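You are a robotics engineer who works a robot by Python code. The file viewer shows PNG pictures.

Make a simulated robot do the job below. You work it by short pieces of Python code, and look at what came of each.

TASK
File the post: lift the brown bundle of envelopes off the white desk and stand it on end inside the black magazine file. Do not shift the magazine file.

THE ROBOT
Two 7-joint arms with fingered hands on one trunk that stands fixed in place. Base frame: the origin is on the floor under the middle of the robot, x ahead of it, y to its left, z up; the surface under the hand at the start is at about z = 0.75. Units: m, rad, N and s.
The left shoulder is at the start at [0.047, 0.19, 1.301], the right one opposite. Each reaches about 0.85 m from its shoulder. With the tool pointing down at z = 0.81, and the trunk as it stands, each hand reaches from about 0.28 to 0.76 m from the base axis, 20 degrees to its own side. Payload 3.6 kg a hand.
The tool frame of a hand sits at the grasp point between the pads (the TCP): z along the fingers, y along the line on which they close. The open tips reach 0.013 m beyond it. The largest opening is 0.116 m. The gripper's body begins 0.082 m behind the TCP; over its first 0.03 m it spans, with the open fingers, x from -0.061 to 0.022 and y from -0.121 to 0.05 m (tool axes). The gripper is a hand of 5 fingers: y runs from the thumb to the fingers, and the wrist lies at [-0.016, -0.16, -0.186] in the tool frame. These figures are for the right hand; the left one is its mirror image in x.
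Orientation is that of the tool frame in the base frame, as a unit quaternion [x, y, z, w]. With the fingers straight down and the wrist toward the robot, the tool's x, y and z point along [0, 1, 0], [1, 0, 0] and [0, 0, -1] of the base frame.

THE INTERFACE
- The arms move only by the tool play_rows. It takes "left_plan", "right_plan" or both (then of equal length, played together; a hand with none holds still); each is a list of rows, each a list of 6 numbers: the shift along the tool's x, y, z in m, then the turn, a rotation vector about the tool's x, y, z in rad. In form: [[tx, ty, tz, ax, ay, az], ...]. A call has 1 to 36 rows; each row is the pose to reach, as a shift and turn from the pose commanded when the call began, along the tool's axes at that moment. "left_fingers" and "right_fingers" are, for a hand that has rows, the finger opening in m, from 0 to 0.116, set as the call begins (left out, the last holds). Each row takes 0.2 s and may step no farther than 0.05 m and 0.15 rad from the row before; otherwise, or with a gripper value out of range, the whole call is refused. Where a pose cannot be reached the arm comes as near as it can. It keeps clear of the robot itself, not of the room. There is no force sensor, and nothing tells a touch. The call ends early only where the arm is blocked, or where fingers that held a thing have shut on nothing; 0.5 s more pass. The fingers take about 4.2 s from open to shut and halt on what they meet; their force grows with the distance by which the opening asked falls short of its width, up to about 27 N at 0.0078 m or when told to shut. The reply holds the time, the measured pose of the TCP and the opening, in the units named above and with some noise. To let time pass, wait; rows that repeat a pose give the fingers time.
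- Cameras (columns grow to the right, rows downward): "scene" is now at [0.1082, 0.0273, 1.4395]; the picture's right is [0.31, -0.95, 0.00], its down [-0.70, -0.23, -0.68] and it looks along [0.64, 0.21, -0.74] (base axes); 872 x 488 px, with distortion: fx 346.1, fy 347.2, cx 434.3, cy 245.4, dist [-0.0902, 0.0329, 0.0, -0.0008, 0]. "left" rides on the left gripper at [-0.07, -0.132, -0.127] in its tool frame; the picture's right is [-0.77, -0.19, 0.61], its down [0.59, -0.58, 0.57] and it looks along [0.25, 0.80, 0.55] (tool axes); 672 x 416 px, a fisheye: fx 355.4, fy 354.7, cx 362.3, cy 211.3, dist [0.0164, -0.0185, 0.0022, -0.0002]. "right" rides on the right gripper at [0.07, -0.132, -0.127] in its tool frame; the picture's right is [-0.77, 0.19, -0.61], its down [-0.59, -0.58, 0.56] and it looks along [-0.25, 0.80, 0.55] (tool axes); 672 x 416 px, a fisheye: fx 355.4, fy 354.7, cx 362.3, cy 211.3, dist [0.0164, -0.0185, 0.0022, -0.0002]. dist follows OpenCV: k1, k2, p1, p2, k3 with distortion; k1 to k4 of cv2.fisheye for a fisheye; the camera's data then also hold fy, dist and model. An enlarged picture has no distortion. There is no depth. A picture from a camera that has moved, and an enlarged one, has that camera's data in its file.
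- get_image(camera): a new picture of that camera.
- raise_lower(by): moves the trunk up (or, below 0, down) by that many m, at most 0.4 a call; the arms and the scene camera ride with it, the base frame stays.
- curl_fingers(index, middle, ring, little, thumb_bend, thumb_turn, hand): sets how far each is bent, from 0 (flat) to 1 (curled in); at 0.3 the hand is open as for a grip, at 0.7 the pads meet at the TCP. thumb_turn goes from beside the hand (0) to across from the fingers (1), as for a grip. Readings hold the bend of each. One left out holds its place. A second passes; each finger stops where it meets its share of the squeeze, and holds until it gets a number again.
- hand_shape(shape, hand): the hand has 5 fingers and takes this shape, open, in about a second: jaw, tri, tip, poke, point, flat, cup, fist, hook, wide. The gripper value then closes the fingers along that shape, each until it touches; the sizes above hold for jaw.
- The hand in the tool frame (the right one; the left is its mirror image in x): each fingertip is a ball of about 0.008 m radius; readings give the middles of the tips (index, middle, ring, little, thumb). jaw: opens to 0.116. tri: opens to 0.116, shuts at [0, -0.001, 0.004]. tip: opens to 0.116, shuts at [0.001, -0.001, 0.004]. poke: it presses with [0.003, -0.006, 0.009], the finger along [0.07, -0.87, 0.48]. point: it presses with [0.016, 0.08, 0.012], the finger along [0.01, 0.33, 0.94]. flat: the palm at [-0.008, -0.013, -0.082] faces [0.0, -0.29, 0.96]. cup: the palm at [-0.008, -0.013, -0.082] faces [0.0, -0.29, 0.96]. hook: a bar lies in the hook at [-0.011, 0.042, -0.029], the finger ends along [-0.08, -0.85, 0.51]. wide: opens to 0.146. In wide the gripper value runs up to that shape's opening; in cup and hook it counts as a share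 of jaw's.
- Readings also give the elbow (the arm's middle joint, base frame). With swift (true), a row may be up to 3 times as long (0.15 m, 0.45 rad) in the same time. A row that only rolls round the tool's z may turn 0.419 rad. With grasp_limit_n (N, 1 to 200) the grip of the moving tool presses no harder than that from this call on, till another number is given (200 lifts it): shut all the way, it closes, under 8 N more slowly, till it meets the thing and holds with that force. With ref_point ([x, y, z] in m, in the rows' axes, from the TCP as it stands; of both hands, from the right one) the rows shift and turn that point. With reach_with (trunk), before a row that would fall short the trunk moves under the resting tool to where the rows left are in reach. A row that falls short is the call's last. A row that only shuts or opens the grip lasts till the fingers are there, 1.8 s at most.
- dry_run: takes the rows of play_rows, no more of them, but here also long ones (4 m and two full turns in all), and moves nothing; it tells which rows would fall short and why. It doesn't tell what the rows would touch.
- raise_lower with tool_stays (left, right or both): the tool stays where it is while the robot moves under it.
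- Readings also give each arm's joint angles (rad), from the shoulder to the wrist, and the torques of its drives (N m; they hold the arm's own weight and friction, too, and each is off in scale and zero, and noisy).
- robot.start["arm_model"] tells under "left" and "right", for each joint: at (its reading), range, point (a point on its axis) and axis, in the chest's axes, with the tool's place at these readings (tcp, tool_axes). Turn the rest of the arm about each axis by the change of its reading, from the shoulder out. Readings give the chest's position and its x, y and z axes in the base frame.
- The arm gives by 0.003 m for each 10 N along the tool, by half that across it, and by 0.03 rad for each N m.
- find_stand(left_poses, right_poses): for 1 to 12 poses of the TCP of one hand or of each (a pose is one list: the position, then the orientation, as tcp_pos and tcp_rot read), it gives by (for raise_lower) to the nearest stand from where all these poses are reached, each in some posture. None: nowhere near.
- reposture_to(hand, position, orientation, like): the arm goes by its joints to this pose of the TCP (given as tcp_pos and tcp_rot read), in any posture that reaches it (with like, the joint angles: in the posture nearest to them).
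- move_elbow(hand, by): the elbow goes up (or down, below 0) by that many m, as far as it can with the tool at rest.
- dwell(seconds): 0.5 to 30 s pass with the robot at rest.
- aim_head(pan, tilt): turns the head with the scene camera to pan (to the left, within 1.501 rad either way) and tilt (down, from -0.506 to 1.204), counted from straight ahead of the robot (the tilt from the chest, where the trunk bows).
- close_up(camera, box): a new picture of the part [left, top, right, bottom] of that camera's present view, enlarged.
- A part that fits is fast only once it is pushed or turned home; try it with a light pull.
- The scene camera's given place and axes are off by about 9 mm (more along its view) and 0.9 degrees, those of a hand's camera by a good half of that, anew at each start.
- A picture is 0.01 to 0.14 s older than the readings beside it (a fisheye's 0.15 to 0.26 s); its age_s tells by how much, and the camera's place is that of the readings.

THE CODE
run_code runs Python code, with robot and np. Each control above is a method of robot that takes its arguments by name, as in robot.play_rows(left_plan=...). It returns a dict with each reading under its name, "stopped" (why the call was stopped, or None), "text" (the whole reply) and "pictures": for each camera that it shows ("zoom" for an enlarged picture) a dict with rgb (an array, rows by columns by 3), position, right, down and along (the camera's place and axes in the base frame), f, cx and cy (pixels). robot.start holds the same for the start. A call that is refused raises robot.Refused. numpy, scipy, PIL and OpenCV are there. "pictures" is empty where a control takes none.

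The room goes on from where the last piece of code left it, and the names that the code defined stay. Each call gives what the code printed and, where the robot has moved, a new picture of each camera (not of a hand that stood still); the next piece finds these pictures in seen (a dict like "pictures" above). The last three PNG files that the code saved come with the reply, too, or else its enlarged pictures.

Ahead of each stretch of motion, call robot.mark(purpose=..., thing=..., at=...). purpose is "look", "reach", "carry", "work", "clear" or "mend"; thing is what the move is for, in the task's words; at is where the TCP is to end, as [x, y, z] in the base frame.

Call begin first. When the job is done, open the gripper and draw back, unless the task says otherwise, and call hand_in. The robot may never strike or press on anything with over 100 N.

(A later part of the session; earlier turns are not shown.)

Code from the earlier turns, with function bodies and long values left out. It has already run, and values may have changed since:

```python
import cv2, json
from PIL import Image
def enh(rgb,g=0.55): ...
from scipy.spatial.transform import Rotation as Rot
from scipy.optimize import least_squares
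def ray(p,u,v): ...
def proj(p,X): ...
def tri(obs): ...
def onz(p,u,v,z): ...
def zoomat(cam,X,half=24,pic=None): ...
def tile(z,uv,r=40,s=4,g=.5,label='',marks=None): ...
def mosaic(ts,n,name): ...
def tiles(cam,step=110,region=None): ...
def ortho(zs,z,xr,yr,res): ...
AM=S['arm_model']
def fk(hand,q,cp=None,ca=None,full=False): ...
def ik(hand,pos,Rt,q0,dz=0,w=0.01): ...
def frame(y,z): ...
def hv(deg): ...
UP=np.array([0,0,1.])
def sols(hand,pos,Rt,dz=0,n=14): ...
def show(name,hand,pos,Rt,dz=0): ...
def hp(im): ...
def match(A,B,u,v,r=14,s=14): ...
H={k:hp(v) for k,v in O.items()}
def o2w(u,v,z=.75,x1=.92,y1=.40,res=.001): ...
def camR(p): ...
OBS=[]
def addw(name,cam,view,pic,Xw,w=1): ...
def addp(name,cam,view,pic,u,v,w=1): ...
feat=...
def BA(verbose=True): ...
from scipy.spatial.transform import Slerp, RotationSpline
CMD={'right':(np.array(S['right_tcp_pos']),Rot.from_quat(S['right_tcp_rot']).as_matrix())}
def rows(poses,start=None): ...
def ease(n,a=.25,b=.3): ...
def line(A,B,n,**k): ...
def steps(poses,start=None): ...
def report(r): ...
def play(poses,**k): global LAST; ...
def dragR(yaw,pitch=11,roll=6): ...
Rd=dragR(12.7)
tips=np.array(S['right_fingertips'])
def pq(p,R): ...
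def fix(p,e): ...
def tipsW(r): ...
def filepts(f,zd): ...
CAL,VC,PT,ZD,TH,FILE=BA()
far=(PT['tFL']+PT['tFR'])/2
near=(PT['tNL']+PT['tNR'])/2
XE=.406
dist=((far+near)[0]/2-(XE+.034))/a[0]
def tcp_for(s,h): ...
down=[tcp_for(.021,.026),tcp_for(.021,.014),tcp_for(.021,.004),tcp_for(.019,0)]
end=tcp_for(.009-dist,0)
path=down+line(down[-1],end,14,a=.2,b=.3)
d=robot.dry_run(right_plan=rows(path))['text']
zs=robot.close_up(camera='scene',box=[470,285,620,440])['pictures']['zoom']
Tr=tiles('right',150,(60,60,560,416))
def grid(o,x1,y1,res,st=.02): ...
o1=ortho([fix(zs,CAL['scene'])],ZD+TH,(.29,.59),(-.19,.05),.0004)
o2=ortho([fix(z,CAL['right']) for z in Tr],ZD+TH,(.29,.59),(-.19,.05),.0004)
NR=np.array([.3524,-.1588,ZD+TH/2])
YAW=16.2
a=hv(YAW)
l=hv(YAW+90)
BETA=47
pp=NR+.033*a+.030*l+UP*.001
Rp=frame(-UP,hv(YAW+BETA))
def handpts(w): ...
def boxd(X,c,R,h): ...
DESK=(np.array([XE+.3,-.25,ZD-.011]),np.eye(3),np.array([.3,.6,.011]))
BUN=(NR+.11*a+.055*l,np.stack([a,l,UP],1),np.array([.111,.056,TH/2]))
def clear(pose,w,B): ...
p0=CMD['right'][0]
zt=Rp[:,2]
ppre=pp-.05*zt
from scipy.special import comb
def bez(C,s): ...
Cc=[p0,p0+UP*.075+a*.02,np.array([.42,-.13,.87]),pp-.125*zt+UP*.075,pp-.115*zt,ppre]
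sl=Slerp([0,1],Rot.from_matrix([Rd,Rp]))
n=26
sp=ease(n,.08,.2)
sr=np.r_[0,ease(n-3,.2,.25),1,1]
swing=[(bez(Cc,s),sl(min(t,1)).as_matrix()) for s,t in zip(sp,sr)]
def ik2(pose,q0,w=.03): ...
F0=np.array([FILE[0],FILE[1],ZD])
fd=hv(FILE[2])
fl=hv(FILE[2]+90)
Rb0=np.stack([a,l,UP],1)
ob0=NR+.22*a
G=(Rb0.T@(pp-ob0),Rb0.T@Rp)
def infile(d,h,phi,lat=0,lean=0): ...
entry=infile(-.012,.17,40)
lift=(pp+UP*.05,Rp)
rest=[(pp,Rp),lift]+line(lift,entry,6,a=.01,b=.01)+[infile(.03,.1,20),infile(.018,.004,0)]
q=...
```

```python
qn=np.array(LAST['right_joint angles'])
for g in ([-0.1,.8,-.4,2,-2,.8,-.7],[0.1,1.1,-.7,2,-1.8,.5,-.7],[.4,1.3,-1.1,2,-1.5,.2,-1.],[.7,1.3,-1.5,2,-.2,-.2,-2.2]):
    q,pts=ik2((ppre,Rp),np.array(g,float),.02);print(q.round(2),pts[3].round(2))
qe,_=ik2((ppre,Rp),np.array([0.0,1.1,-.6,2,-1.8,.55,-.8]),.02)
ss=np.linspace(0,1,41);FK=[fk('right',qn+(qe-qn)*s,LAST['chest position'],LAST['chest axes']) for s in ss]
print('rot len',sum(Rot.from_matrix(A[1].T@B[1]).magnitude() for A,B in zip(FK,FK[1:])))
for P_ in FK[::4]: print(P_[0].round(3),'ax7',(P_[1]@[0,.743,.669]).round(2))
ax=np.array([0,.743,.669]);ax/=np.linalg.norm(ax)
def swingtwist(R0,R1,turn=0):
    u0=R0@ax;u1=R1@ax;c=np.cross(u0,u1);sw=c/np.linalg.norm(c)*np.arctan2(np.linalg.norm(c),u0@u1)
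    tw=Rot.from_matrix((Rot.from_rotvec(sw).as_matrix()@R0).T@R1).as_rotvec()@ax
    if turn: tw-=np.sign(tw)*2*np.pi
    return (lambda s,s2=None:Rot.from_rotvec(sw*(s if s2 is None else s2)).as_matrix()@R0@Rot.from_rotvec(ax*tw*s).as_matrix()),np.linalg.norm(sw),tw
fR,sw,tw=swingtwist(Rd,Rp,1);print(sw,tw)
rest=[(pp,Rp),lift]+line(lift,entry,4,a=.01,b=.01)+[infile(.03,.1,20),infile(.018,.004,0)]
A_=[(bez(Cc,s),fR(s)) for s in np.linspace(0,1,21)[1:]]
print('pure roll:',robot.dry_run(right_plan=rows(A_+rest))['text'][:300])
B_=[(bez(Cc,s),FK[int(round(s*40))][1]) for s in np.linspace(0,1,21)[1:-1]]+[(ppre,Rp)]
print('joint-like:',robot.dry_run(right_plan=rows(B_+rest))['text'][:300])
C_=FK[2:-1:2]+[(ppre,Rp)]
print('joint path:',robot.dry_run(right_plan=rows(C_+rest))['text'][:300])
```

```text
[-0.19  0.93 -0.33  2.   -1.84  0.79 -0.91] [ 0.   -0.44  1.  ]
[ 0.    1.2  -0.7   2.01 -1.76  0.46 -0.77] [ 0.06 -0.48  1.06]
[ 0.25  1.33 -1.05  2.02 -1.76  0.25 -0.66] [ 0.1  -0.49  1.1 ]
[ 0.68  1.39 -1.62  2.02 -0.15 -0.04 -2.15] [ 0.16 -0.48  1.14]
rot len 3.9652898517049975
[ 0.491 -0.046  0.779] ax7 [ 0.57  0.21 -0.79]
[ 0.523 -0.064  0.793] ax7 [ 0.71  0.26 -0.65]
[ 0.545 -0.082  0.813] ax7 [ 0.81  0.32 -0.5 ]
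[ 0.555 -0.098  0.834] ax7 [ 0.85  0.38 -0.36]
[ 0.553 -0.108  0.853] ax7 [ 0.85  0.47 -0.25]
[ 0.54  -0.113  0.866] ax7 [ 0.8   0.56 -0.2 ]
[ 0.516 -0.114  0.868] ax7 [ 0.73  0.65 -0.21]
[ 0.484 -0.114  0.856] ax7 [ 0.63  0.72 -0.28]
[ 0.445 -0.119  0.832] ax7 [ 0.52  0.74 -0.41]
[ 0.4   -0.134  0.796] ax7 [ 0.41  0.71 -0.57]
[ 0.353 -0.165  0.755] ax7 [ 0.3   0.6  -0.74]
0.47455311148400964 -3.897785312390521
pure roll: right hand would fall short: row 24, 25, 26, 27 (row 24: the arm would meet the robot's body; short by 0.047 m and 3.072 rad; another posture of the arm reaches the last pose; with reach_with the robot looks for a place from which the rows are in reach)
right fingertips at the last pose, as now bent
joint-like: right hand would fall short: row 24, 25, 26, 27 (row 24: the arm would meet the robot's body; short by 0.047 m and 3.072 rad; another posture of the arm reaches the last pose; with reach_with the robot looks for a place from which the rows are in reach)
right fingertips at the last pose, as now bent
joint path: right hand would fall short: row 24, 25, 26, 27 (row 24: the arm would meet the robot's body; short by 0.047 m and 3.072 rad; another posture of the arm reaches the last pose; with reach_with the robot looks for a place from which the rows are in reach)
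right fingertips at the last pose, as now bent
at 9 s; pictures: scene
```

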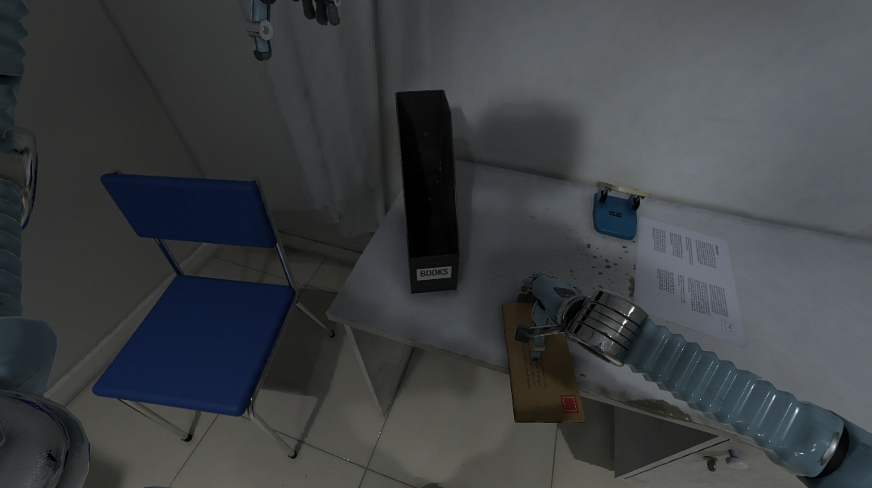

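```python
def rows(poses,start=None):
    p0,R0=start if start else CMD['right'];out=[];prev=np.zeros(3)
    for p,R in poses:
        v=Rot.from_matrix(R0.T@R).as_rotvec();n=np.linalg.norm(v)
        if n>1e-6:
            v2=v*(n-2*np.pi)/n
            if np.linalg.norm(v2-prev)<np.linalg.norm(v-prev): v=v2
        prev=v;out.append([float(x) for x in np.r_[R0.T@(p-p0),v]])
    return out
for nm,X in (('pure roll',A_),('joint-like',B_),('joint path',C_)):
    print(nm,robot.dry_run(right_plan=rows(X+rest))['text'].split('\n')[0])
LS=(np.array(LAST['left_tcp_pos']),Rot.from_quat(LAST['left_tcp_rot']).as_matrix())
NL=np.array([.3212,-.052,ZD+TH/2])
for be in (47,60):
    ppl=NL+.033*a-.03*l;Rpl=frame(-UP,hv(YAW-be));prel=ppl+[0,.07,0]
    for turn in (0,1):
        fRl,sw,tw=swingtwist(LS[1],Rpl,turn)
        X=[(bez([LS[0],[.36,.12,1.0],prel+[0,.05,0],prel],s),fRl(s)) for s in np.linspace(0,1,21)[1:]]+[(ppl,Rpl)]
        Rfl=frame(-fl,fd*np.sin(np.radians(be))-UP*np.cos(np.radians(be)))
        X+=line((ppl+UP*.05,Rpl),(F0-fd*.08+UP*.33,Rfl),5,a=.01,b=.01)+[(F0+fd*.05+UP*.19,Rfl)]
        print(be,turn,round(tw,2),robot.dry_run(left_plan=rows(X,LS))['text'].split('\n')[0])
```

```text
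pure roll every row is in reach
joint-like every row is in reach
joint path every row is in reach
47 0 -2.76 left hand would fall short: row 6, 7, 8, 9, 10, 11, 12, 13, 14, 15, 16, 17, 18, 19, 20, 21, 22, 23, 24, 25, 26, 27 (row 6: joint 1, 4 at its end (1 is at the shoulder); short by 0.041 m and 0.14 rad; another posture of the arm reaches the last pose; with reach_with the robot looks for a place from which the rows are in reach)
47 1 3.53 left hand would fall short: row 5, 6, 7, 8, 9, 10, 11, 12, 13, 14, 15, 16, 17, 18, 19, 20, 21, 22, 23, 24, 25, 26, 27 (row 5: joint 4 at its end (1 is at the shoulder); short by 0.04 m and 0.157 rad; another posture of the arm reaches the last pose; with reach_with the robot looks for a place from which the rows are in reach)
60 0 -2.59 left hand would fall short: row 6, 7, 8, 9, 10, 11, 12, 13, 14, 15, 16, 17, 18, 19, 20, 21, 22, 23, 24, 25, 26, 27 (row 6: joint 1, 4 at its end (1 is at the shoulder); short by 0.026 m and 0.087 rad; another posture of the arm reaches the last pose; with reach_with the robot looks for a place from which the rows are in reach)
60 1 3.69 left hand would fall short: row 5, 6, 7, 8, 9, 10, 11, 12, 13, 14, 15, 16, 17, 18, 19, 20, 21, 22, 23, 24, 25, 26, 27 (row 5: joint 4 at its end (1 is at the shoulder); short by 0.033 m and 0.14 rad; another posture of the arm reaches the last pose; with reach_with the robot looks for a place from which the rows are in reach)
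at 9 s; pictures: scene
```

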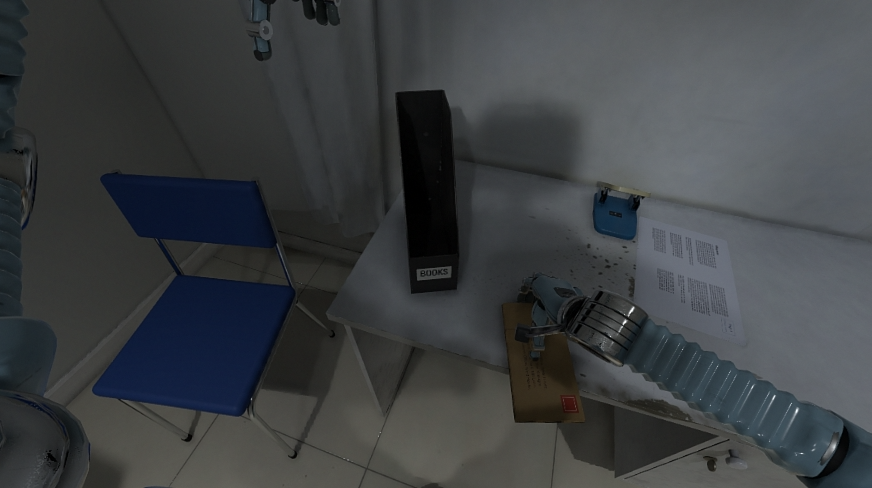

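```python
qe,_=ik2((ppre,Rp),np.array([0.15,1.25,-.9,2,-1.76,.35,-.7]),.02)
def Rj(s):
    R=fk('right',qn+(qe-qn)*s,LAST['chest position'],LAST['chest axes'])[1]
    R0=fk('right',qn,LAST['chest position'],LAST['chest axes'])[1];R1=fk('right',qe,LAST['chest position'],LAST['chest axes'])[1]
    e=(1-s)*Rot.from_matrix(Rd@R0.T).as_rotvec()+s*Rot.from_matrix(Rp@R1.T).as_rotvec()
    return Rot.from_rotvec(e).as_matrix()@R
ss=np.linspace(0,1,201);Rs_=[Rj(s) for s in ss];cl=np.r_[0,np.cumsum([Rot.from_matrix(A.T@B).magnitude() for A,B in zip(Rs_,Rs_[1:])])];cl/=cl[-1]
Cc=[p0,p0+UP*.09+a*.03,np.array([.49,-.11,.85]),np.array([.43,-.17,.87]),pp-.12*zt+UP*.075,pp-.10*zt,ppre]
n=34;sp=ease(n,.05,.15);sr=np.r_[0,ease(n-1,.1,.14)]
swing=[(bez(Cc,s),Rj(np.interp(t,cl,ss))) for s,t in zip(sp,sr)]
rw=np.array(rows(swing));print(steps(swing),np.linalg.norm(np.diff(rw[:,3:],axis=0),axis=1).max())
q=qn.copy()
for i,P_ in enumerate(swing):
    w=max(.06,.116-.0276*.2*(i+1));q,pts=ik2(P_,q)
    print(i,P_[0].round(3),'desk %.3f bun %.3f'%(clear(P_,w,DESK),clear(P_,w,BUN)),q.round(2),pts[3].round(2))
print(robot.dry_run(right_plan=rows(swing+[(pp,Rp)]))['text'])
print(robot.dry_run(right_plan=rows(swing[1::2]+rest))['text'])
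```

```text
(np.float64(0.014244898409905697), 0.13060045288303737) 0.1370390813981913
0 [ 0.495 -0.047  0.784] desk 0.010 bun 0.000 [ 0.74  0.78 -1.05  1.93  0.43 -1.11  1.12] [ 0.25 -0.37  1.02]
1 [ 0.498 -0.047  0.798] desk 0.026 bun 0.014 [ 0.76  0.79 -1.04  1.95  0.43 -1.12  1.11] [ 0.25 -0.37  1.03]
2 [ 0.501 -0.049  0.81 ] desk 0.042 bun 0.029 [ 0.77  0.82 -1.05  2.    0.38 -1.12  1.09] [ 0.25 -0.37  1.03]
3 [ 0.501 -0.053  0.82 ] desk 0.055 bun 0.042 [ 0.76  0.85 -1.07  2.05  0.29 -1.1   1.05] [ 0.25 -0.38  1.04]
4 [ 0.501 -0.059  0.828] desk 0.065 bun 0.052 [ 0.75  0.88 -1.1   2.1   0.19 -1.08  1.01] [ 0.24 -0.39  1.04]
5 [ 0.498 -0.065  0.834] desk 0.069 bun 0.056 [ 0.73  0.91 -1.12  2.14  0.09 -1.06  0.97] [ 0.24 -0.4   1.04]
6 [ 0.495 -0.073  0.839] desk 0.073 bun 0.059 [ 0.71  0.95 -1.15  2.17 -0.02 -1.03  0.93] [ 0.23 -0.41  1.05]
7 [ 0.49  -0.081  0.843] desk 0.076 bun 0.063 [ 0.69  0.99 -1.18  2.21 -0.13 -1.    0.88] [ 0.22 -0.42  1.05]
8 [ 0.484 -0.09   0.846] desk 0.079 bun 0.066 [ 0.66  1.03 -1.21  2.23 -0.24 -0.97  0.84] [ 0.21 -0.43  1.05]
9 [ 0.477 -0.1    0.848] desk 0.082 bun 0.068 [ 0.63  1.07 -1.24  2.25 -0.35 -0.93  0.8 ] [ 0.2  -0.44  1.06]
10 [ 0.47  -0.109  0.849] desk 0.084 bun 0.071 [ 0.6   1.11 -1.26  2.27 -0.47 -0.89  0.76] [ 0.19 -0.44  1.06]
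11 [ 0.461 -0.119  0.849] desk 0.085 bun 0.071 [ 0.57  1.15 -1.29  2.27 -0.6  -0.85  0.73] [ 0.18 -0.45  1.07]
12 [ 0.452 -0.129  0.849] desk 0.083 bun 0.069 [ 0.53  1.19 -1.31  2.27 -0.73 -0.81  0.7 ] [ 0.16 -0.46  1.08]
13 [ 0.442 -0.138  0.848] desk 0.079 bun 0.066 [ 0.5   1.23 -1.33  2.27 -0.86 -0.77  0.68] [ 0.15 -0.47  1.08]
14 [ 0.432 -0.147  0.846] desk 0.075 bun 0.062 [ 0.47  1.27 -1.35  2.26 -1.   -0.74  0.67] [ 0.14 -0.47  1.09]
15 [ 0.421 -0.156  0.843] desk 0.070 bun 0.057 [ 0.44  1.3  -1.37  2.24 -1.14 -0.71  0.66] [ 0.13 -0.48  1.1 ]
16 [ 0.411 -0.164  0.839] desk 0.063 bun 0.050 [ 0.42  1.33 -1.39  2.22 -1.28 -0.69  0.66] [ 0.13 -0.48  1.1 ]
17 [ 0.401 -0.172  0.835] desk 0.055 bun 0.041 [ 0.4   1.36 -1.42  2.19 -1.41 -0.68  0.65] [ 0.12 -0.49  1.11]
18 [ 0.391 -0.178  0.83 ] desk 0.048 bun 0.030 [ 0.4   1.38 -1.44  2.16 -1.53 -0.67  0.64] [ 0.12 -0.49  1.11]
19 [ 0.382 -0.184  0.825] desk 0.044 bun 0.018 [ 0.39  1.39 -1.47  2.13 -1.64 -0.66  0.62] [ 0.11 -0.49  1.12]
20 [ 0.373 -0.189  0.819] desk 0.041 bun 0.006 [ 0.39  1.41 -1.49  2.1  -1.73 -0.65  0.59] [ 0.11 -0.49  1.12]
21 [ 0.365 -0.193  0.812] desk 0.040 bun 0.000 [ 0.4   1.42 -1.52  2.07 -1.82 -0.63  0.55] [ 0.11 -0.49  1.12]
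22 [ 0.358 -0.196  0.805] desk 0.040 bun -0.006 [ 0.4   1.42 -1.54  2.04 -1.89 -0.61  0.5 ] [ 0.11 -0.49  1.13]
23 [ 0.352 -0.198  0.798] desk 0.041 bun 0.002 [ 0.41  1.43 -1.55  2.02 -1.96 -0.58  0.45] [ 0.11 -0.49  1.13]
24 [ 0.348 -0.198  0.791] desk 0.043 bun 0.002 [ 0.43  1.43 -1.56  2.   -2.01 -0.55  0.39] [ 0.12 -0.49  1.13]
25 [ 0.345 -0.197  0.783] desk 0.045 bun 0.004 [ 0.44  1.43 -1.56  1.98 -2.06 -0.5   0.32] [ 0.12 -0.49  1.13]
26 [ 0.343 -0.195  0.776] desk 0.046 bun 0.006 [ 0.46  1.42 -1.57  1.97 -2.1  -0.44  0.26] [ 0.12 -0.49  1.13]
27 [ 0.343 -0.192  0.77 ] desk 0.046 bun 0.009 [ 0.48  1.42 -1.56  1.97 -2.13 -0.37  0.19] [ 0.12 -0.49  1.13]
28 [ 0.343 -0.187  0.764] desk 0.044 bun 0.013 [ 0.49  1.42 -1.55  1.97 -2.16 -0.29  0.12] [ 0.13 -0.49  1.13]
29 [ 0.345 -0.182  0.76 ] desk 0.041 bun 0.017 [ 0.51  1.41 -1.53  1.98 -2.19 -0.19  0.06] [ 0.13 -0.49  1.13]
30 [ 0.348 -0.176  0.757] desk 0.038 bun 0.020 [ 0.54  1.4  -1.51  1.99 -2.22 -0.1   0.01] [ 0.14 -0.49  1.13]
31 [ 0.351 -0.17   0.755] desk 0.035 bun 0.021 [ 0.56  1.4  -1.5   2.01 -2.25 -0.02 -0.02] [ 0.14 -0.49  1.13]
32 [ 0.353 -0.167  0.755] desk 0.033 bun 0.021 [ 0.59  1.39 -1.5   2.02 -2.27  0.04 -0.04] [ 0.15 -0.48  1.13]
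33 [ 0.353 -0.165  0.755] desk 0.032 bun 0.022 [ 0.6   1.39 -1.51  2.02 -2.27  0.05 -0.05] [ 0.15 -0.48  1.13]
every row is in reach
right fingertips at the last pose, as now bent (base frame): [[0.385, -0.12, 0.688], [0.368, -0.112, 0.688], [0.349, -0.108, 0.688], [0.326, -0.119, 0.688], [0.376, -0.117, 0.821]]
every row is in reach
right fingertips at the last pose, as now bent (base frame): [[0.537, 0.229, 0.928], [0.549, 0.235, 0.942], [0.557, 0.238, 0.958], [0.553, 0.237, 0.984], [0.597, 0.111, 0.935]]
at 9 s; pictures: scene
```

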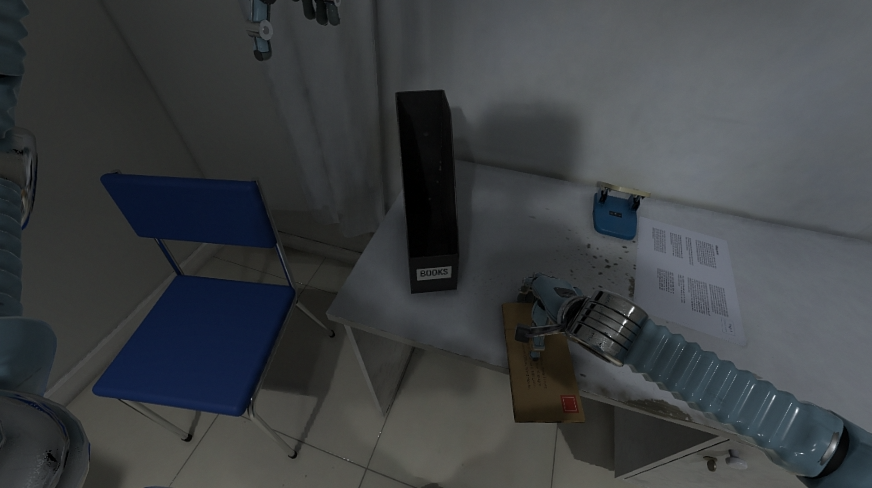

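```python
ppre=pp-.068*zt
Cc=[p0,p0+UP*.085+a*.03,np.array([.49,-.12,.84]),np.array([.42,-.22,.865]),pp-.17*zt+UP*.07,pp-.125*zt,ppre]
n=32;sp=ease(n,.05,.15);sr=np.r_[0,ease(n-1,.09,.14)]
swing=[(bez(Cc,s),Rj(np.interp(t,cl,ss))) for s,t in zip(sp,sr)]
rw=np.array(rows(swing));print(steps(swing),np.linalg.norm(np.diff(rw[:,3:],axis=0),axis=1).max())
q=qn.copy()
for i,P_ in enumerate(swing):
    w=max(.06,.116-.0276*.2*(i+1));q,pts=ik2(P_,q)
    print(i,P_[0].round(3),'desk %.3f bun %.3f'%(clear(P_,w,DESK),clear(P_,w,BUN)),q.round(2),pts[3].round(2))
print(robot.dry_run(right_plan=rows(swing+[(pp,Rp)]))['text'])
print(robot.dry_run(right_plan=rows(swing[1::2]+rest))['text'])
```

```text
(np.float64(0.01715541354076569), 0.1384728769677769) 0.1453456342803408
0 [ 0.495 -0.047  0.785] desk 0.010 bun 0.001 [ 0.75  0.78 -1.05  1.93  0.43 -1.11  1.12] [ 0.25 -0.37  1.02]
1 [ 0.499 -0.048  0.798] desk 0.026 bun 0.015 [ 0.76  0.8  -1.04  1.96  0.42 -1.12  1.11] [ 0.25 -0.37  1.03]
2 [ 0.501 -0.051  0.81 ] desk 0.042 bun 0.030 [ 0.76  0.82 -1.06  2.    0.36 -1.11  1.08] [ 0.25 -0.38  1.03]
3 [ 0.501 -0.057  0.819] desk 0.055 bun 0.042 [ 0.75  0.86 -1.08  2.06  0.25 -1.09  1.04] [ 0.25 -0.39  1.04]
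4 [ 0.499 -0.065  0.826] desk 0.063 bun 0.049 [ 0.73  0.9  -1.11  2.11  0.14 -1.06  1.  ] [ 0.24 -0.4   1.04]
5 [ 0.496 -0.074  0.832] desk 0.066 bun 0.052 [ 0.71  0.94 -1.13  2.15  0.03 -1.03  0.95] [ 0.23 -0.41  1.04]
6 [ 0.491 -0.085  0.836] desk 0.069 bun 0.056 [ 0.68  0.98 -1.16  2.19 -0.09 -0.99  0.91] [ 0.22 -0.42  1.05]
7 [ 0.485 -0.097  0.839] desk 0.072 bun 0.058 [ 0.65  1.03 -1.19  2.22 -0.21 -0.95  0.87] [ 0.21 -0.43  1.05]
8 [ 0.478 -0.11   0.841] desk 0.075 bun 0.062 [ 0.61  1.08 -1.21  2.24 -0.34 -0.9   0.83] [ 0.19 -0.44  1.06]
9 [ 0.469 -0.123  0.843] desk 0.077 bun 0.066 [ 0.56  1.14 -1.23  2.25 -0.47 -0.85  0.8 ] [ 0.18 -0.45  1.07]
10 [ 0.459 -0.136  0.843] desk 0.079 bun 0.066 [ 0.52  1.19 -1.25  2.26 -0.62 -0.8   0.78] [ 0.16 -0.46  1.07]
11 [ 0.448 -0.149  0.843] desk 0.077 bun 0.064 [ 0.47  1.24 -1.26  2.26 -0.78 -0.76  0.77] [ 0.15 -0.47  1.08]
12 [ 0.437 -0.162  0.842] desk 0.074 bun 0.060 [ 0.42  1.28 -1.27  2.25 -0.94 -0.72  0.78] [ 0.13 -0.48  1.09]
13 [ 0.425 -0.174  0.84 ] desk 0.070 bun 0.056 [ 0.38  1.33 -1.29  2.23 -1.12 -0.69  0.8 ] [ 0.12 -0.48  1.1 ]
14 [ 0.413 -0.185  0.837] desk 0.065 bun 0.052 [ 0.35  1.36 -1.31  2.21 -1.29 -0.67  0.82] [ 0.11 -0.49  1.11]
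15 [ 0.401 -0.196  0.834] desk 0.058 bun 0.044 [ 0.33  1.4  -1.33  2.18 -1.45 -0.67  0.83] [ 0.11 -0.49  1.12]
16 [ 0.389 -0.205  0.83 ] desk 0.052 bun 0.035 [ 0.31  1.42 -1.37  2.14 -1.6  -0.67  0.84] [ 0.1  -0.49  1.12]
17 [ 0.378 -0.213  0.825] desk 0.048 bun 0.024 [ 0.31  1.44 -1.4   2.11 -1.73 -0.68  0.82] [ 0.1  -0.5   1.13]
18 [ 0.367 -0.22   0.819] desk 0.046 bun 0.017 [ 0.3   1.46 -1.42  2.07 -1.84 -0.69  0.79] [ 0.1  -0.5   1.13]
19 [ 0.358 -0.224  0.813] desk 0.047 bun 0.019 [ 0.3   1.47 -1.45  2.04 -1.94 -0.68  0.75] [ 0.1  -0.5   1.14]
20 [ 0.349 -0.228  0.807] desk 0.049 bun 0.023 [ 0.31  1.47 -1.46  2.   -2.02 -0.67  0.7 ] [ 0.09 -0.5   1.14]
21 [ 0.342 -0.229  0.8  ] desk 0.051 bun 0.025 [ 0.31  1.47 -1.48  1.98 -2.09 -0.65  0.64] [ 0.1  -0.5   1.14]
22 [ 0.337 -0.229  0.792] desk 0.054 bun 0.031 [ 0.32  1.47 -1.49  1.95 -2.15 -0.62  0.57] [ 0.1  -0.5   1.14]
23 [ 0.333 -0.227  0.785] desk 0.057 bun 0.032 [ 0.33  1.47 -1.49  1.94 -2.2  -0.57  0.5 ] [ 0.1  -0.5   1.14]
24 [ 0.331 -0.223  0.778] desk 0.058 bun 0.033 [ 0.35  1.47 -1.49  1.93 -2.25 -0.51  0.43] [ 0.1  -0.5   1.14]
25 [ 0.331 -0.218  0.771] desk 0.058 bun 0.033 [ 0.37  1.46 -1.49  1.93 -2.3  -0.44  0.37] [ 0.11 -0.5   1.14]
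26 [ 0.332 -0.211  0.765] desk 0.056 bun 0.032 [ 0.4   1.46 -1.48  1.94 -2.34 -0.35  0.31] [ 0.11 -0.49  1.14]
27 [ 0.335 -0.203  0.76 ] desk 0.052 bun 0.031 [ 0.44  1.45 -1.48  1.96 -2.39 -0.26  0.26] [ 0.12 -0.49  1.14]
28 [ 0.338 -0.195  0.757] desk 0.048 bun 0.030 [ 0.5   1.44 -1.5   1.98 -2.44 -0.16  0.22] [ 0.13 -0.49  1.14]
29 [ 0.342 -0.188  0.756] desk 0.044 bun 0.028 [ 0.56  1.44 -1.54  2.   -2.48 -0.08  0.2 ] [ 0.14 -0.49  1.14]
30 [ 0.344 -0.183  0.755] desk 0.041 bun 0.027 [ 0.61  1.43 -1.57  2.01 -2.5  -0.03  0.18] [ 0.15 -0.49  1.14]
31 [ 0.345 -0.181  0.755] desk 0.040 bun 0.026 [ 0.63  1.43 -1.58  2.02 -2.51 -0.01  0.18] [ 0.15 -0.49  1.14]
every row is in reach
right fingertips at the last pose, as now bent (base frame): [[0.385, -0.12, 0.688], [0.368, -0.112, 0.688], [0.349, -0.108, 0.688], [0.326, -0.119, 0.688], [0.376, -0.117, 0.821]]
every row is in reach
right fingertips at the last pose, as now bent (base frame): [[0.537, 0.229, 0.928], [0.549, 0.235, 0.942], [0.557, 0.238, 0.958], [0.553, 0.237, 0.984], [0.597, 0.111, 0.935]]
at 9 s; pictures: scene
```

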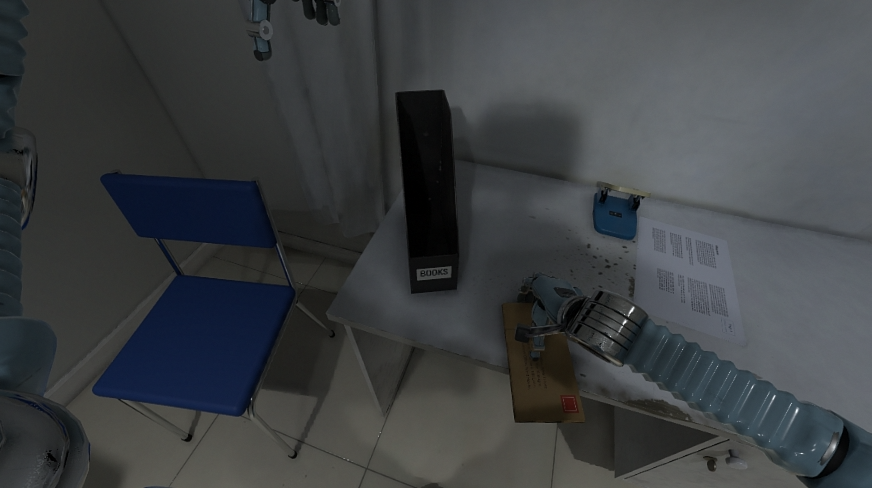

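```python
Cc=[p0,p0+UP*.085+a*.03,np.array([.49,-.12,.84]),np.array([.41,-.24,.872]),pp-.18*zt+UP*.075,pp-.125*zt,ppre]
swing=[(bez(Cc,s),Rj(np.interp(t,cl,ss))) for s,t in zip(sp,sr)]
cs=[min(clear(P_,max(.06,.116-.0276*.2*(i+1)),B) for B in (DESK,BUN)) for i,P_ in enumerate(swing)]
print(np.round(cs,3))
d=robot.dry_run(right_plan=rows(swing+[(pp,Rp)]))['text'];d2=robot.dry_run(right_plan=rows(swing[1::2]+rest))['text']
if min(cs[2:])>.023 and 'every row' in d and 'every row' in d2:
    robot.mark(purpose='reach',thing='brown bundle of envelopes',at=[float(v) for v in pp])
    r=play(swing,right_fingers=.06)
else: print(d,d2)
```

```text
[0.001 0.015 0.03  0.042 0.049 0.053 0.056 0.06  0.063 0.069 0.068 0.066 0.063 0.06  0.056 0.048 0.039 0.028 0.025 0.027 0.03  0.032 0.037 0.037
 0.037 0.035 0.033 0.031 0.03  0.028 0.027 0.026]
stopped None t 15.7 pos [0.3437, -0.1817, 0.7548] err [-0.0014 -0.0002 -0.0003] roterr [-0.0014  0.0003 -0.0006]
  right_gripper_width 0.0596
  right_bend [0.49, 0.49, 0.49, 0.49, 0.5, 1.0]
  right_fingertips [[0.0089, 0.0381, 0.0053], [-0.0099, 0.0379, 0.0048], [-0.0265, 0.0382, -0.0001], [-0.0436, 0.0412, -0.0174], [0.0005, -0.038, 0.0054]]
  right_joint angles [0.623, 1.435, -1.571, 2.026, -2.574, -0.003, 0.244]
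  right_joint torques [4.38, 14.54, 6.63, 4.22, -0.24, -1.43, -0.12]
  right_elbow [0.1445, -0.489, 1.1452]
  chest position [0.0261, 0.0003, 1.1951]
at 16 s; pictures: scene, right
```

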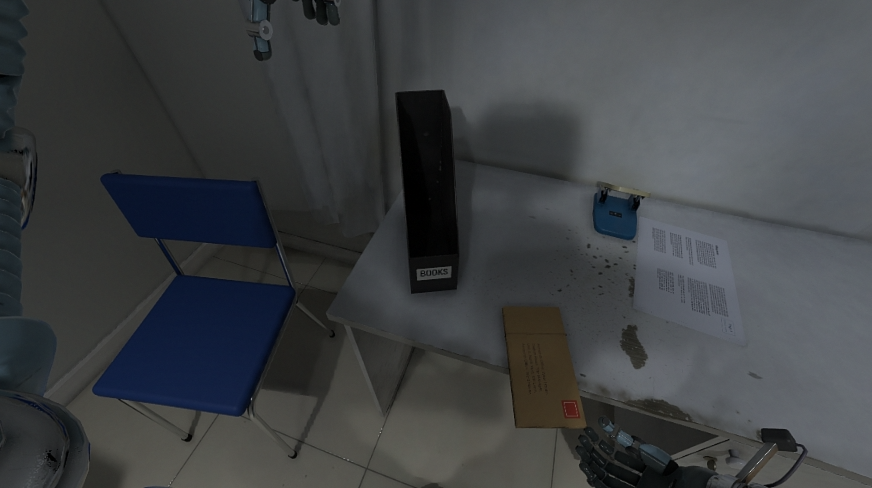

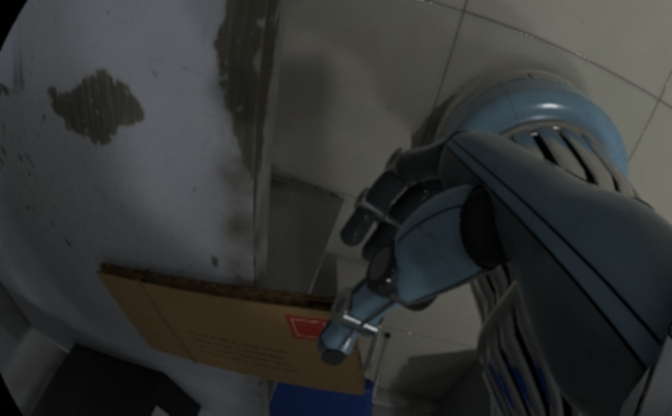

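```python
C3={c:robot.get_image(camera=c)['pictures'][c] for c in ('scene','right')}
zs=robot.close_up(camera='scene',box=[480,290,700,450])['pictures']['zoom']
Tr=tiles('right',150,(20,20,420,416))
o1=ortho([fix(zs,CAL['scene'])],ZD+TH,(.29,.59),(-.19,.05),.0004)
o2=ortho([fix(z,CAL['right']) for z in Tr],ZD+TH,(.29,.59),(-.19,.05),.0004)
mosaic([grid(o1,.59,.05,.0004),grid(o2,.59,.05,.0004)],2,'m4.png')
zr=robot.close_up(camera='right',box=[200,190,420,410])['pictures']['zoom']
Image.fromarray(enh(zr['rgb'])).save('zr.png')
O3=ortho(Tr,.75,(.36,.92),(-.36,.40),.001);H3=hp(O3)
for n_ in ('d9','d10','d11','d13','d8'):
    m,q_=match(H['scene'],H3,*feat[n_],r=12,s=18);print(n_,m,q_)
    if m and q_>.85: addw(n_,'right',3,C3['right'],o2w(*m),.6)
CAL,VC,PT,ZD,TH,FILE=BA()
```

```text
d9 (np.float32(643.34), np.float32(350.10605)) 0.9870317578315735
d10 (np.float32(651.1566), np.float32(426.3887)) 0.977037787437439
d11 (np.float32(549.4302), np.float32(479.7258)) 0.9234411716461182
d13 None 0
d8 (np.float32(576.34595), np.float32(258.82523)) 0.8628199100494385
cost 300.813895850983 n 110 desk 0.7487+-0.0011 thick 0.0136+-0.0007 file [ 0.52    0.1506 25.7536  0.0933  0.2476  0.3116  0.1139] [0.001  0.0007 0.1947]
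scene [ 0.0125 -0.0032 -0.0046 -0.0056 -0.0133 -0.0174] [0.0016 0.0018 0.0018 0.0023 0.0022 0.0023]
right [ 0.0067 -0.0045 -0.0009  0.0061 -0.0095 -0.0052] [0.0007 0.0007 0.0012 0.002  0.0014 0.002 ]
left [ 0.0034 -0.0004 -0.0058 -0.0063 -0.0071 -0.019 ] [0.0015 0.0013 0.0019 0.0024 0.0024 0.0024]
[(('d8', 'right', 3), np.float64(14.0)), (('d9', 'right', 3), np.float64(7.3)), (('d8', 'right', 0), np.float64(6.3)), (('d9', 'right', 0), np.float64(4.5)), (('d8', 'scene', 0), np.float64(4.4)), (('d8', 'scene', 1), np.float64(4.4))]
at 16 s; pictures: m4.png, zr.png
```

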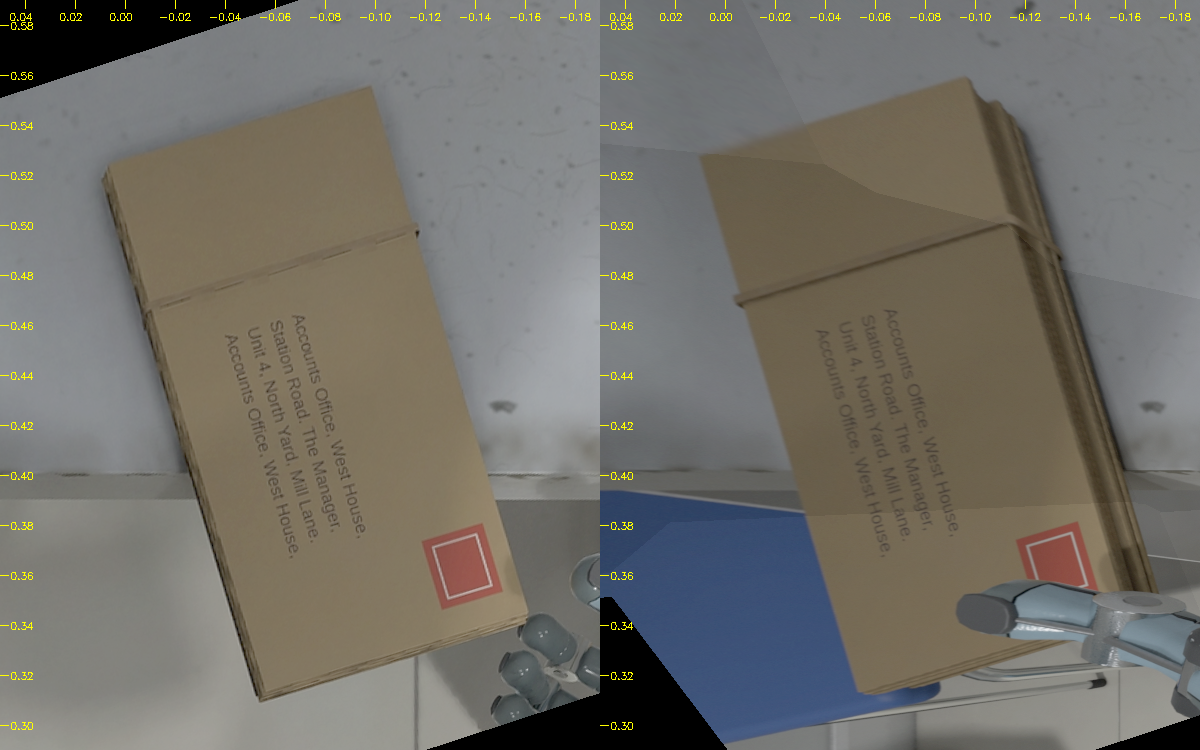

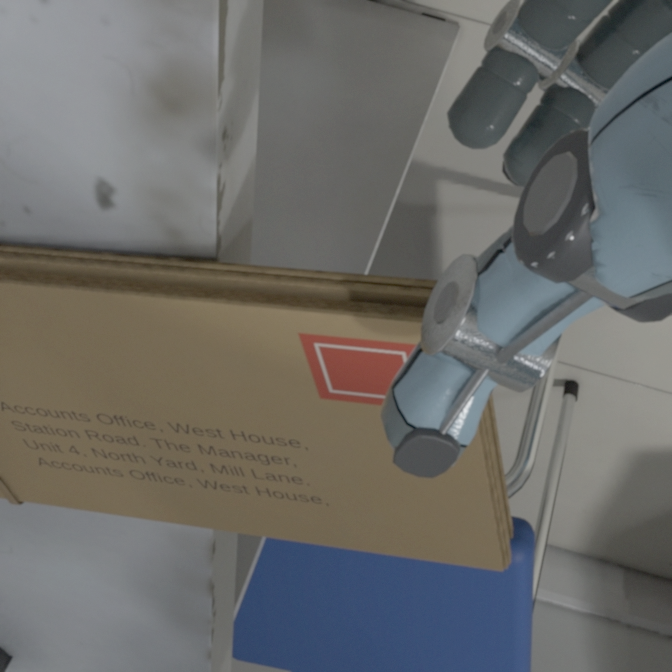

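```python
OBS[:]=[o for o in OBS if o[:3]!=('d8','right',3)]
CAL,VC,PT,ZD,TH,FILE=BA()
F0=np.array([FILE[0],FILE[1],ZD]);fd=hv(FILE[2]);fl=hv(FILE[2]+90)
NR=np.array([.3446,-.1602,ZD+TH/2]);pp=NR+.036*a+.030*l+UP*.0005;print(pp)
BUN=(NR+.11*a+.055*l,np.stack([a,l,UP],1),np.array([.111,.056,TH/2]))
ob0=NR+.22*a;G=(Rb0.T@(pp-ob0),Rb0.T@Rp)
CMD['right']=(np.array(LAST['right_tcp_pos'])*.7+CMD['right'][0]*.3,Rp)
def bundle(pose,dense=False):
    Rb=pose[1]@G[1].T;o=pose[0]-Rb@G[0]
    us=np.linspace(0,-.222,23) if dense else (0,-.222);vs=np.linspace(0,.111,12) if dense else (0,.111)
    return np.array([o+Rb@[u,v,w] for u in us for v in vs for w in (-TH/2,TH/2)])
def tofile(X): return (np.atleast_2d(X)-F0)@np.stack([fd,fl,UP],1)
W_,D_,HB,HF=FILE[3:7]
def wallh(d): return np.minimum(HB,HF+d*(HB-HF)/.152)
FP=np.array([(d_,s*(W_/2-.0015),h) for s in(-1,1) for d_ in np.arange(0,D_,.004) for h in np.arange(wallh(d_),0,-.004)]+[(.0015,y,h) for y in np.arange(-W_/2,W_/2,.004) for h in np.arange(HF,0,-.004)])
from scipy.spatial import cKDTree
KT=cKDTree(FP)
def fclear(pose,w=.013):
    h=handpts(w);X=pose[0]+h[:,:3]@pose[1].T
    return KT.query(tofile(bundle(pose,True)))[0].min()-.0015,(KT.query(tofile(X))[0]-h[:,3]).min()-.0015
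entry=infile(-.016,.168,38)
def carrypath(n=26):
    Cc=[pp,pp+UP*.11,entry[0]-fd*.05-fl*.09-UP*.02,entry[0]-fd*.035,entry[0]]
    sl=Slerp([0,1],Rot.from_matrix([Rp,entry[1]]))
    return [(bez(Cc,s),sl(min(t,1)).as_matrix()) for s,t in zip(ease(n,.15,.15),np.r_[0,0,ease(n-2,.25,.25)])]
carry=carrypath();print(steps(carry,(pp,Rp)))
q=np.array(LAST['right_joint angles'])
for P_ in line(CMD['right'],(pp,Rp),5): q,_=ik2(P_,q)
for P_ in carry+[infile(.03,.1,20),infile(.018,.004,0)]:
    q,pts=ik2(P_,q);print(P_[0].round(3),'low %.3f'%(bundle(P_)[:,2].min()-ZD),'file %.3f %.3f'%fclear(P_),q.round(2),pts[3].round(2))
print(robot.dry_run(right_plan=rows(line(CMD['right'],(pp,Rp),5)+carry+[infile(.03,.1,20),infile(.018,.004,0)]))['text'])
```

```text
cost 32.33434113348039 n 109 desk 0.7473+-0.0011 thick 0.0131+-0.0007 file [ 0.525   0.1507 24.5156  0.0933  0.2478  0.3109  0.1129] [0.0011 0.0006 0.2029]
scene [ 0.0053 -0.0008  0.0001  0.0005  0.0003 -0.0018] [0.0016 0.0018 0.0018 0.0024 0.0023 0.0024]
right [ 0.0029 -0.0042  0.0015 -0.0038  0.0085  0.0058] [0.0007 0.0007 0.0012 0.0021 0.0016 0.0021]
left [ 0.0021 -0.001  -0.0002  0.0066  0.0013 -0.0077] [0.0015 0.0013 0.0019 0.0024 0.0024 0.0024]
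[(('fFBR', 'right', 0), np.float64(2.2)), (('fFTR', 'scene', 1), np.float64(1.7)), (('fFTL', 'left', 1), np.float64(1.6)), (('fFTR', 'left', 0), np.float64(1.5)), (('tFL', 'right', 1), np.float64(1.4)), (('fFBR', 'right', 1), np.float64(1.4))]
[ 0.3708 -0.1213  0.7544]
(np.float64(0.025529065156979728), 0.08705275305894107)
[ 0.371 -0.121  0.758] low 0.004 file 0.102 0.271 [ 0.63  1.29 -1.47  2.05 -2.57  0.19  0.29] [ 0.17 -0.47  1.11]
[ 0.371 -0.121  0.77 ] low 0.015 file 0.101 0.270 [ 0.65  1.31 -1.47  2.08 -2.56  0.2   0.29] [ 0.17 -0.47  1.12]
[ 0.372 -0.118  0.787] low 0.031 file 0.099 0.268 [ 0.69  1.35 -1.48  2.13 -2.52  0.22  0.3 ] [ 0.17 -0.48  1.13]
[ 0.374 -0.113  0.809] low 0.049 file 0.095 0.263 [ 0.75  1.38 -1.5   2.19 -2.46  0.23  0.31] [ 0.17 -0.48  1.15]
[ 0.376 -0.106  0.831] low 0.066 file 0.089 0.255 [ 0.83  1.41 -1.54  2.23 -2.36  0.22  0.32] [ 0.18 -0.48  1.16]
[ 0.379 -0.097  0.854] low 0.081 file 0.083 0.247 [ 0.94  1.44 -1.6   2.27 -2.24  0.2   0.31] [ 0.19 -0.48  1.18]
[ 0.382 -0.086  0.877] low 0.094 file 0.077 0.237 [ 1.05  1.45 -1.66  2.3  -2.1   0.18  0.3 ] [ 0.2  -0.47  1.2 ]
[ 0.385 -0.075  0.9  ] low 0.107 file 0.073 0.227 [ 1.17  1.46 -1.73  2.32 -1.93  0.14  0.27] [ 0.2  -0.47  1.21]
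[ 0.389 -0.062  0.921] low 0.118 file 0.071 0.218 [ 1.26  1.46 -1.77  2.34 -1.71  0.12  0.19] [ 0.21 -0.47  1.22]
[ 0.392 -0.049  0.942] low 0.129 file 0.067 0.212 [ 1.26  1.46 -1.71  2.36 -1.51  0.14  0.11] [ 0.21 -0.47  1.23]
[ 0.395 -0.035  0.962] low 0.139 file 0.063 0.207 [ 1.26  1.45 -1.65  2.37 -1.39  0.15  0.12] [ 0.21 -0.46  1.23]
[ 0.397 -0.021  0.981] low 0.147 file 0.059 0.204 [ 1.28  1.44 -1.61  2.38 -1.31  0.15  0.16] [ 0.22 -0.46  1.23]
[ 0.4   -0.007  0.998] low 0.155 file 0.055 0.204 [ 1.31  1.42 -1.59  2.38 -1.26  0.13  0.23] [ 0.23 -0.46  1.23]
[0.402 0.007 1.013] low 0.161 file 0.051 0.205 [ 1.35  1.39 -1.59  2.39 -1.22  0.1   0.31] [ 0.23 -0.45  1.23]
[0.404 0.021 1.027] low 0.166 file 0.048 0.206 [ 1.39  1.37 -1.61  2.39 -1.18  0.05  0.37] [ 0.24 -0.44  1.24]
[0.406 0.034 1.039] low 0.170 file 0.045 0.208 [ 1.44  1.33 -1.64  2.39 -1.13 -0.    0.42] [ 0.25 -0.44  1.24]
[0.408 0.047 1.049] low 0.172 file 0.044 0.209 [ 1.47  1.3  -1.66  2.39 -1.07 -0.06  0.46] [ 0.26 -0.43  1.24]
[0.41  0.059 1.058] low 0.174 file 0.044 0.210 [ 1.49  1.27 -1.66  2.39 -1.02 -0.12  0.49] [ 0.27 -0.42  1.24]
[0.411 0.069 1.065] low 0.174 file 0.042 0.211 [ 1.49  1.23 -1.66  2.39 -0.97 -0.17  0.53] [ 0.28 -0.42  1.24]
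[0.413 0.079 1.07 ] low 0.174 file 0.042 0.212 [ 1.48  1.2  -1.64  2.39 -0.93 -0.23  0.56] [ 0.29 -0.41  1.24]
[0.416 0.088 1.074] low 0.173 file 0.041 0.212 [ 1.47  1.17 -1.63  2.38 -0.9  -0.28  0.59] [ 0.29 -0.4   1.23]
[0.418 0.095 1.077] low 0.171 file 0.042 0.208 [ 1.44  1.14 -1.61  2.38 -0.87 -0.32  0.62] [ 0.3  -0.4   1.22]
[0.422 0.1   1.078] low 0.170 file 0.042 0.205 [ 1.42  1.11 -1.59  2.37 -0.86 -0.36  0.65] [ 0.3  -0.39  1.21]
[0.425 0.104 1.079] low 0.169 file 0.042 0.201 [ 1.39  1.09 -1.57  2.36 -0.85 -0.38  0.68] [ 0.3  -0.39  1.21]
[0.428 0.106 1.079] low 0.168 file 0.042 0.199 [ 1.38  1.08 -1.55  2.35 -0.85 -0.39  0.7 ] [ 0.31 -0.39  1.2 ]
[0.429 0.106 1.079] low 0.168 file 0.041 0.198 [ 1.37  1.08 -1.55  2.34 -0.85 -0.39  0.7 ] [ 0.31 -0.39  1.2 ]
[0.521 0.148 1.03 ] low 0.100 file 0.021 0.094 [ 1.48  0.86 -1.52  1.89 -0.67 -0.05  0.89] [ 0.35 -0.33  1.2 ]
[0.569 0.17  0.935] low 0.004 file 0.015 0.006 [ 1.46  0.59 -1.55  1.38 -0.55  0.33  0.98] [ 0.37 -0.26  1.17]
every row is in reach
right fingertips at the last pose, as now bent (base frame): [[0.55, 0.204, 0.925], [0.562, 0.21, 0.939], [0.569, 0.213, 0.955], [0.567, 0.215, 0.979], [0.587, 0.138, 0.931]]
at 16 s; pictures: scene
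```

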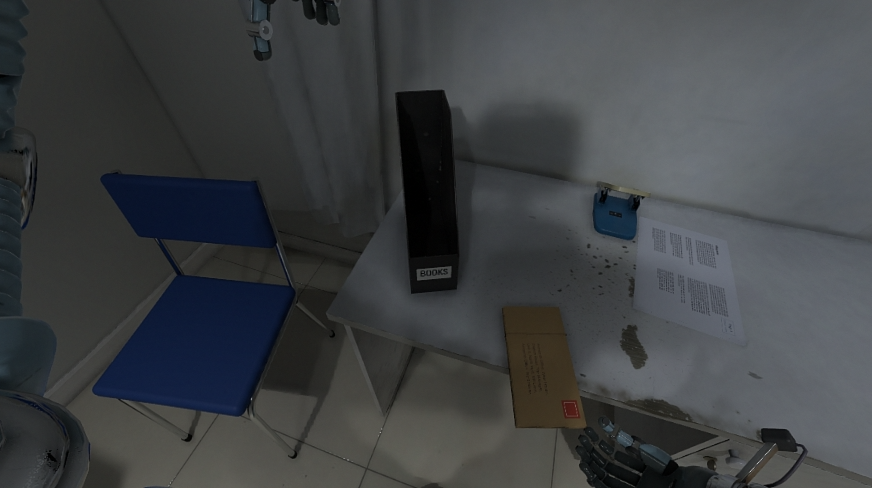

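```python
pp=NR+.034*a+.029*l+UP*.0012
G=(Rb0.T@(pp-ob0)*[1,1,0],Rb0.T@Rp)
path=line(CMD['right'],(pp,Rp),6)
print([round(min(clear(P_,.04,BUN),clear(P_,.04,DESK)),3) for P_ in path])
robot.mark(purpose='reach',thing='brown bundle of envelopes',at=[float(v) for v in pp])
r=play(path,right_fingers=.04)
if not r['stopped'] and np.linalg.norm(np.array(r['right_tcp_pos'])-pp)<.004:
    r=play([(pp,Rp)],right_fingers=0.0)
```

```text
[np.float64(0.012), np.float64(0.011), np.float64(0.011), np.float64(0.011), np.float64(0.011), np.float64(0.011)]
stopped None t 17.1 pos [0.3693, -0.1217, 0.7551] err [0.0001 0.0012 0.    ] roterr [-0.0028  0.0007 -0.0003]
  right_gripper_width 0.0403
  right_bend [0.56, 0.56, 0.56, 0.56, 0.56, 1.0]
  right_fingertips [[0.0088, 0.0277, 0.0053], [-0.0101, 0.0281, 0.0044], [-0.0268, 0.0282, -0.0001], [-0.0437, 0.0323, -0.0172], [-0.0007, -0.0284, 0.0042]]
  right_joint angles [0.56, 1.281, -1.388, 2.046, -2.457, 0.213, 0.147]
  right_joint torques [5.13, 11.93, 6.19, 6.46, -0.43, -1.38, -0.12]
  right_elbow [0.1579, -0.472, 1.099]
  chest position [0.0272, 0.0011, 1.1952]
stopped None t 19.4 pos [0.3691, -0.1221, 0.755] err [-0.0001  0.0008 -0.0001] roterr [-0.0041  0.001  -0.0033]
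  right_gripper_width 0.0054
  right_bend [0.71, 0.71, 0.71, 0.72, 0.65, 1.0]
  right_fingertips [[0.0086, 0.0066, 0.0038], [-0.0101, 0.0063, 0.0033], [-0.0267, 0.0059, -0.0009], [-0.0439, 0.0047, -0.0175], [-0.001, -0.0181, 0.0041]]
  right_joint angles [0.559, 1.281, -1.386, 2.046, -2.459, 0.215, 0.148]
  right_joint torques [5.35, 11.53, 6.72, 5.99, -0.36, -1.46, -0.07]
  right_elbow [0.158, -0.4702, 1.1008]
  chest position [0.0272, 0.001, 1.1952]
at 19 s; pictures: scene, right
```

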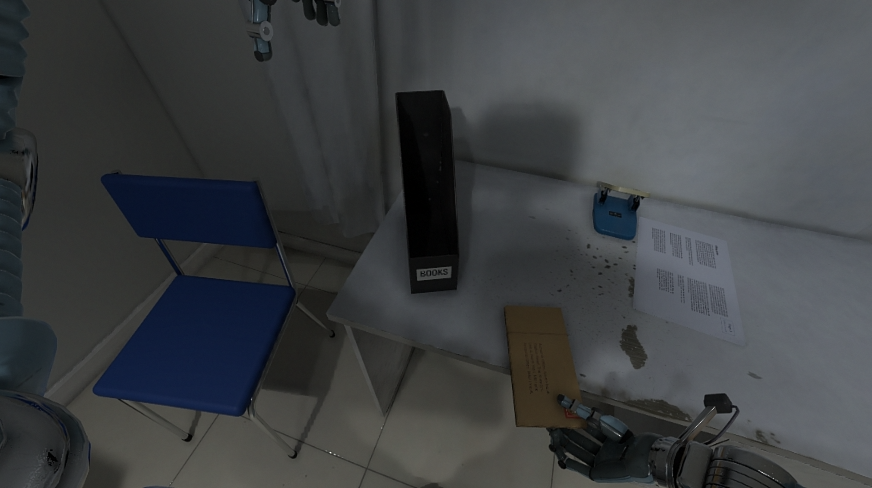

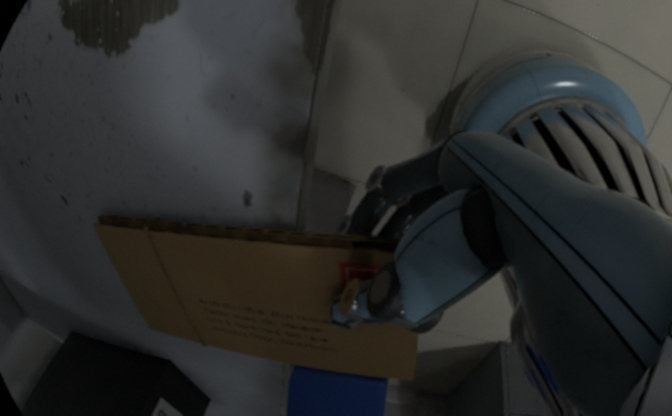

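```python
C4={c:robot.get_image(camera=c)['pictures'][c] for c in ('scene','right')}
zs4=robot.close_up(camera='scene',box=[470,295,720,485])['pictures']['zoom']
zr4=robot.close_up(camera='right',box=[85,150,450,410])['pictures']['zoom']
Image.fromarray(enh(zs4['rgb'])).save('zs.png');Image.fromarray(enh(zr4['rgb'])).save('zr.png')
```

```text
at 19 s; pictures: zs.png, zr.png
```

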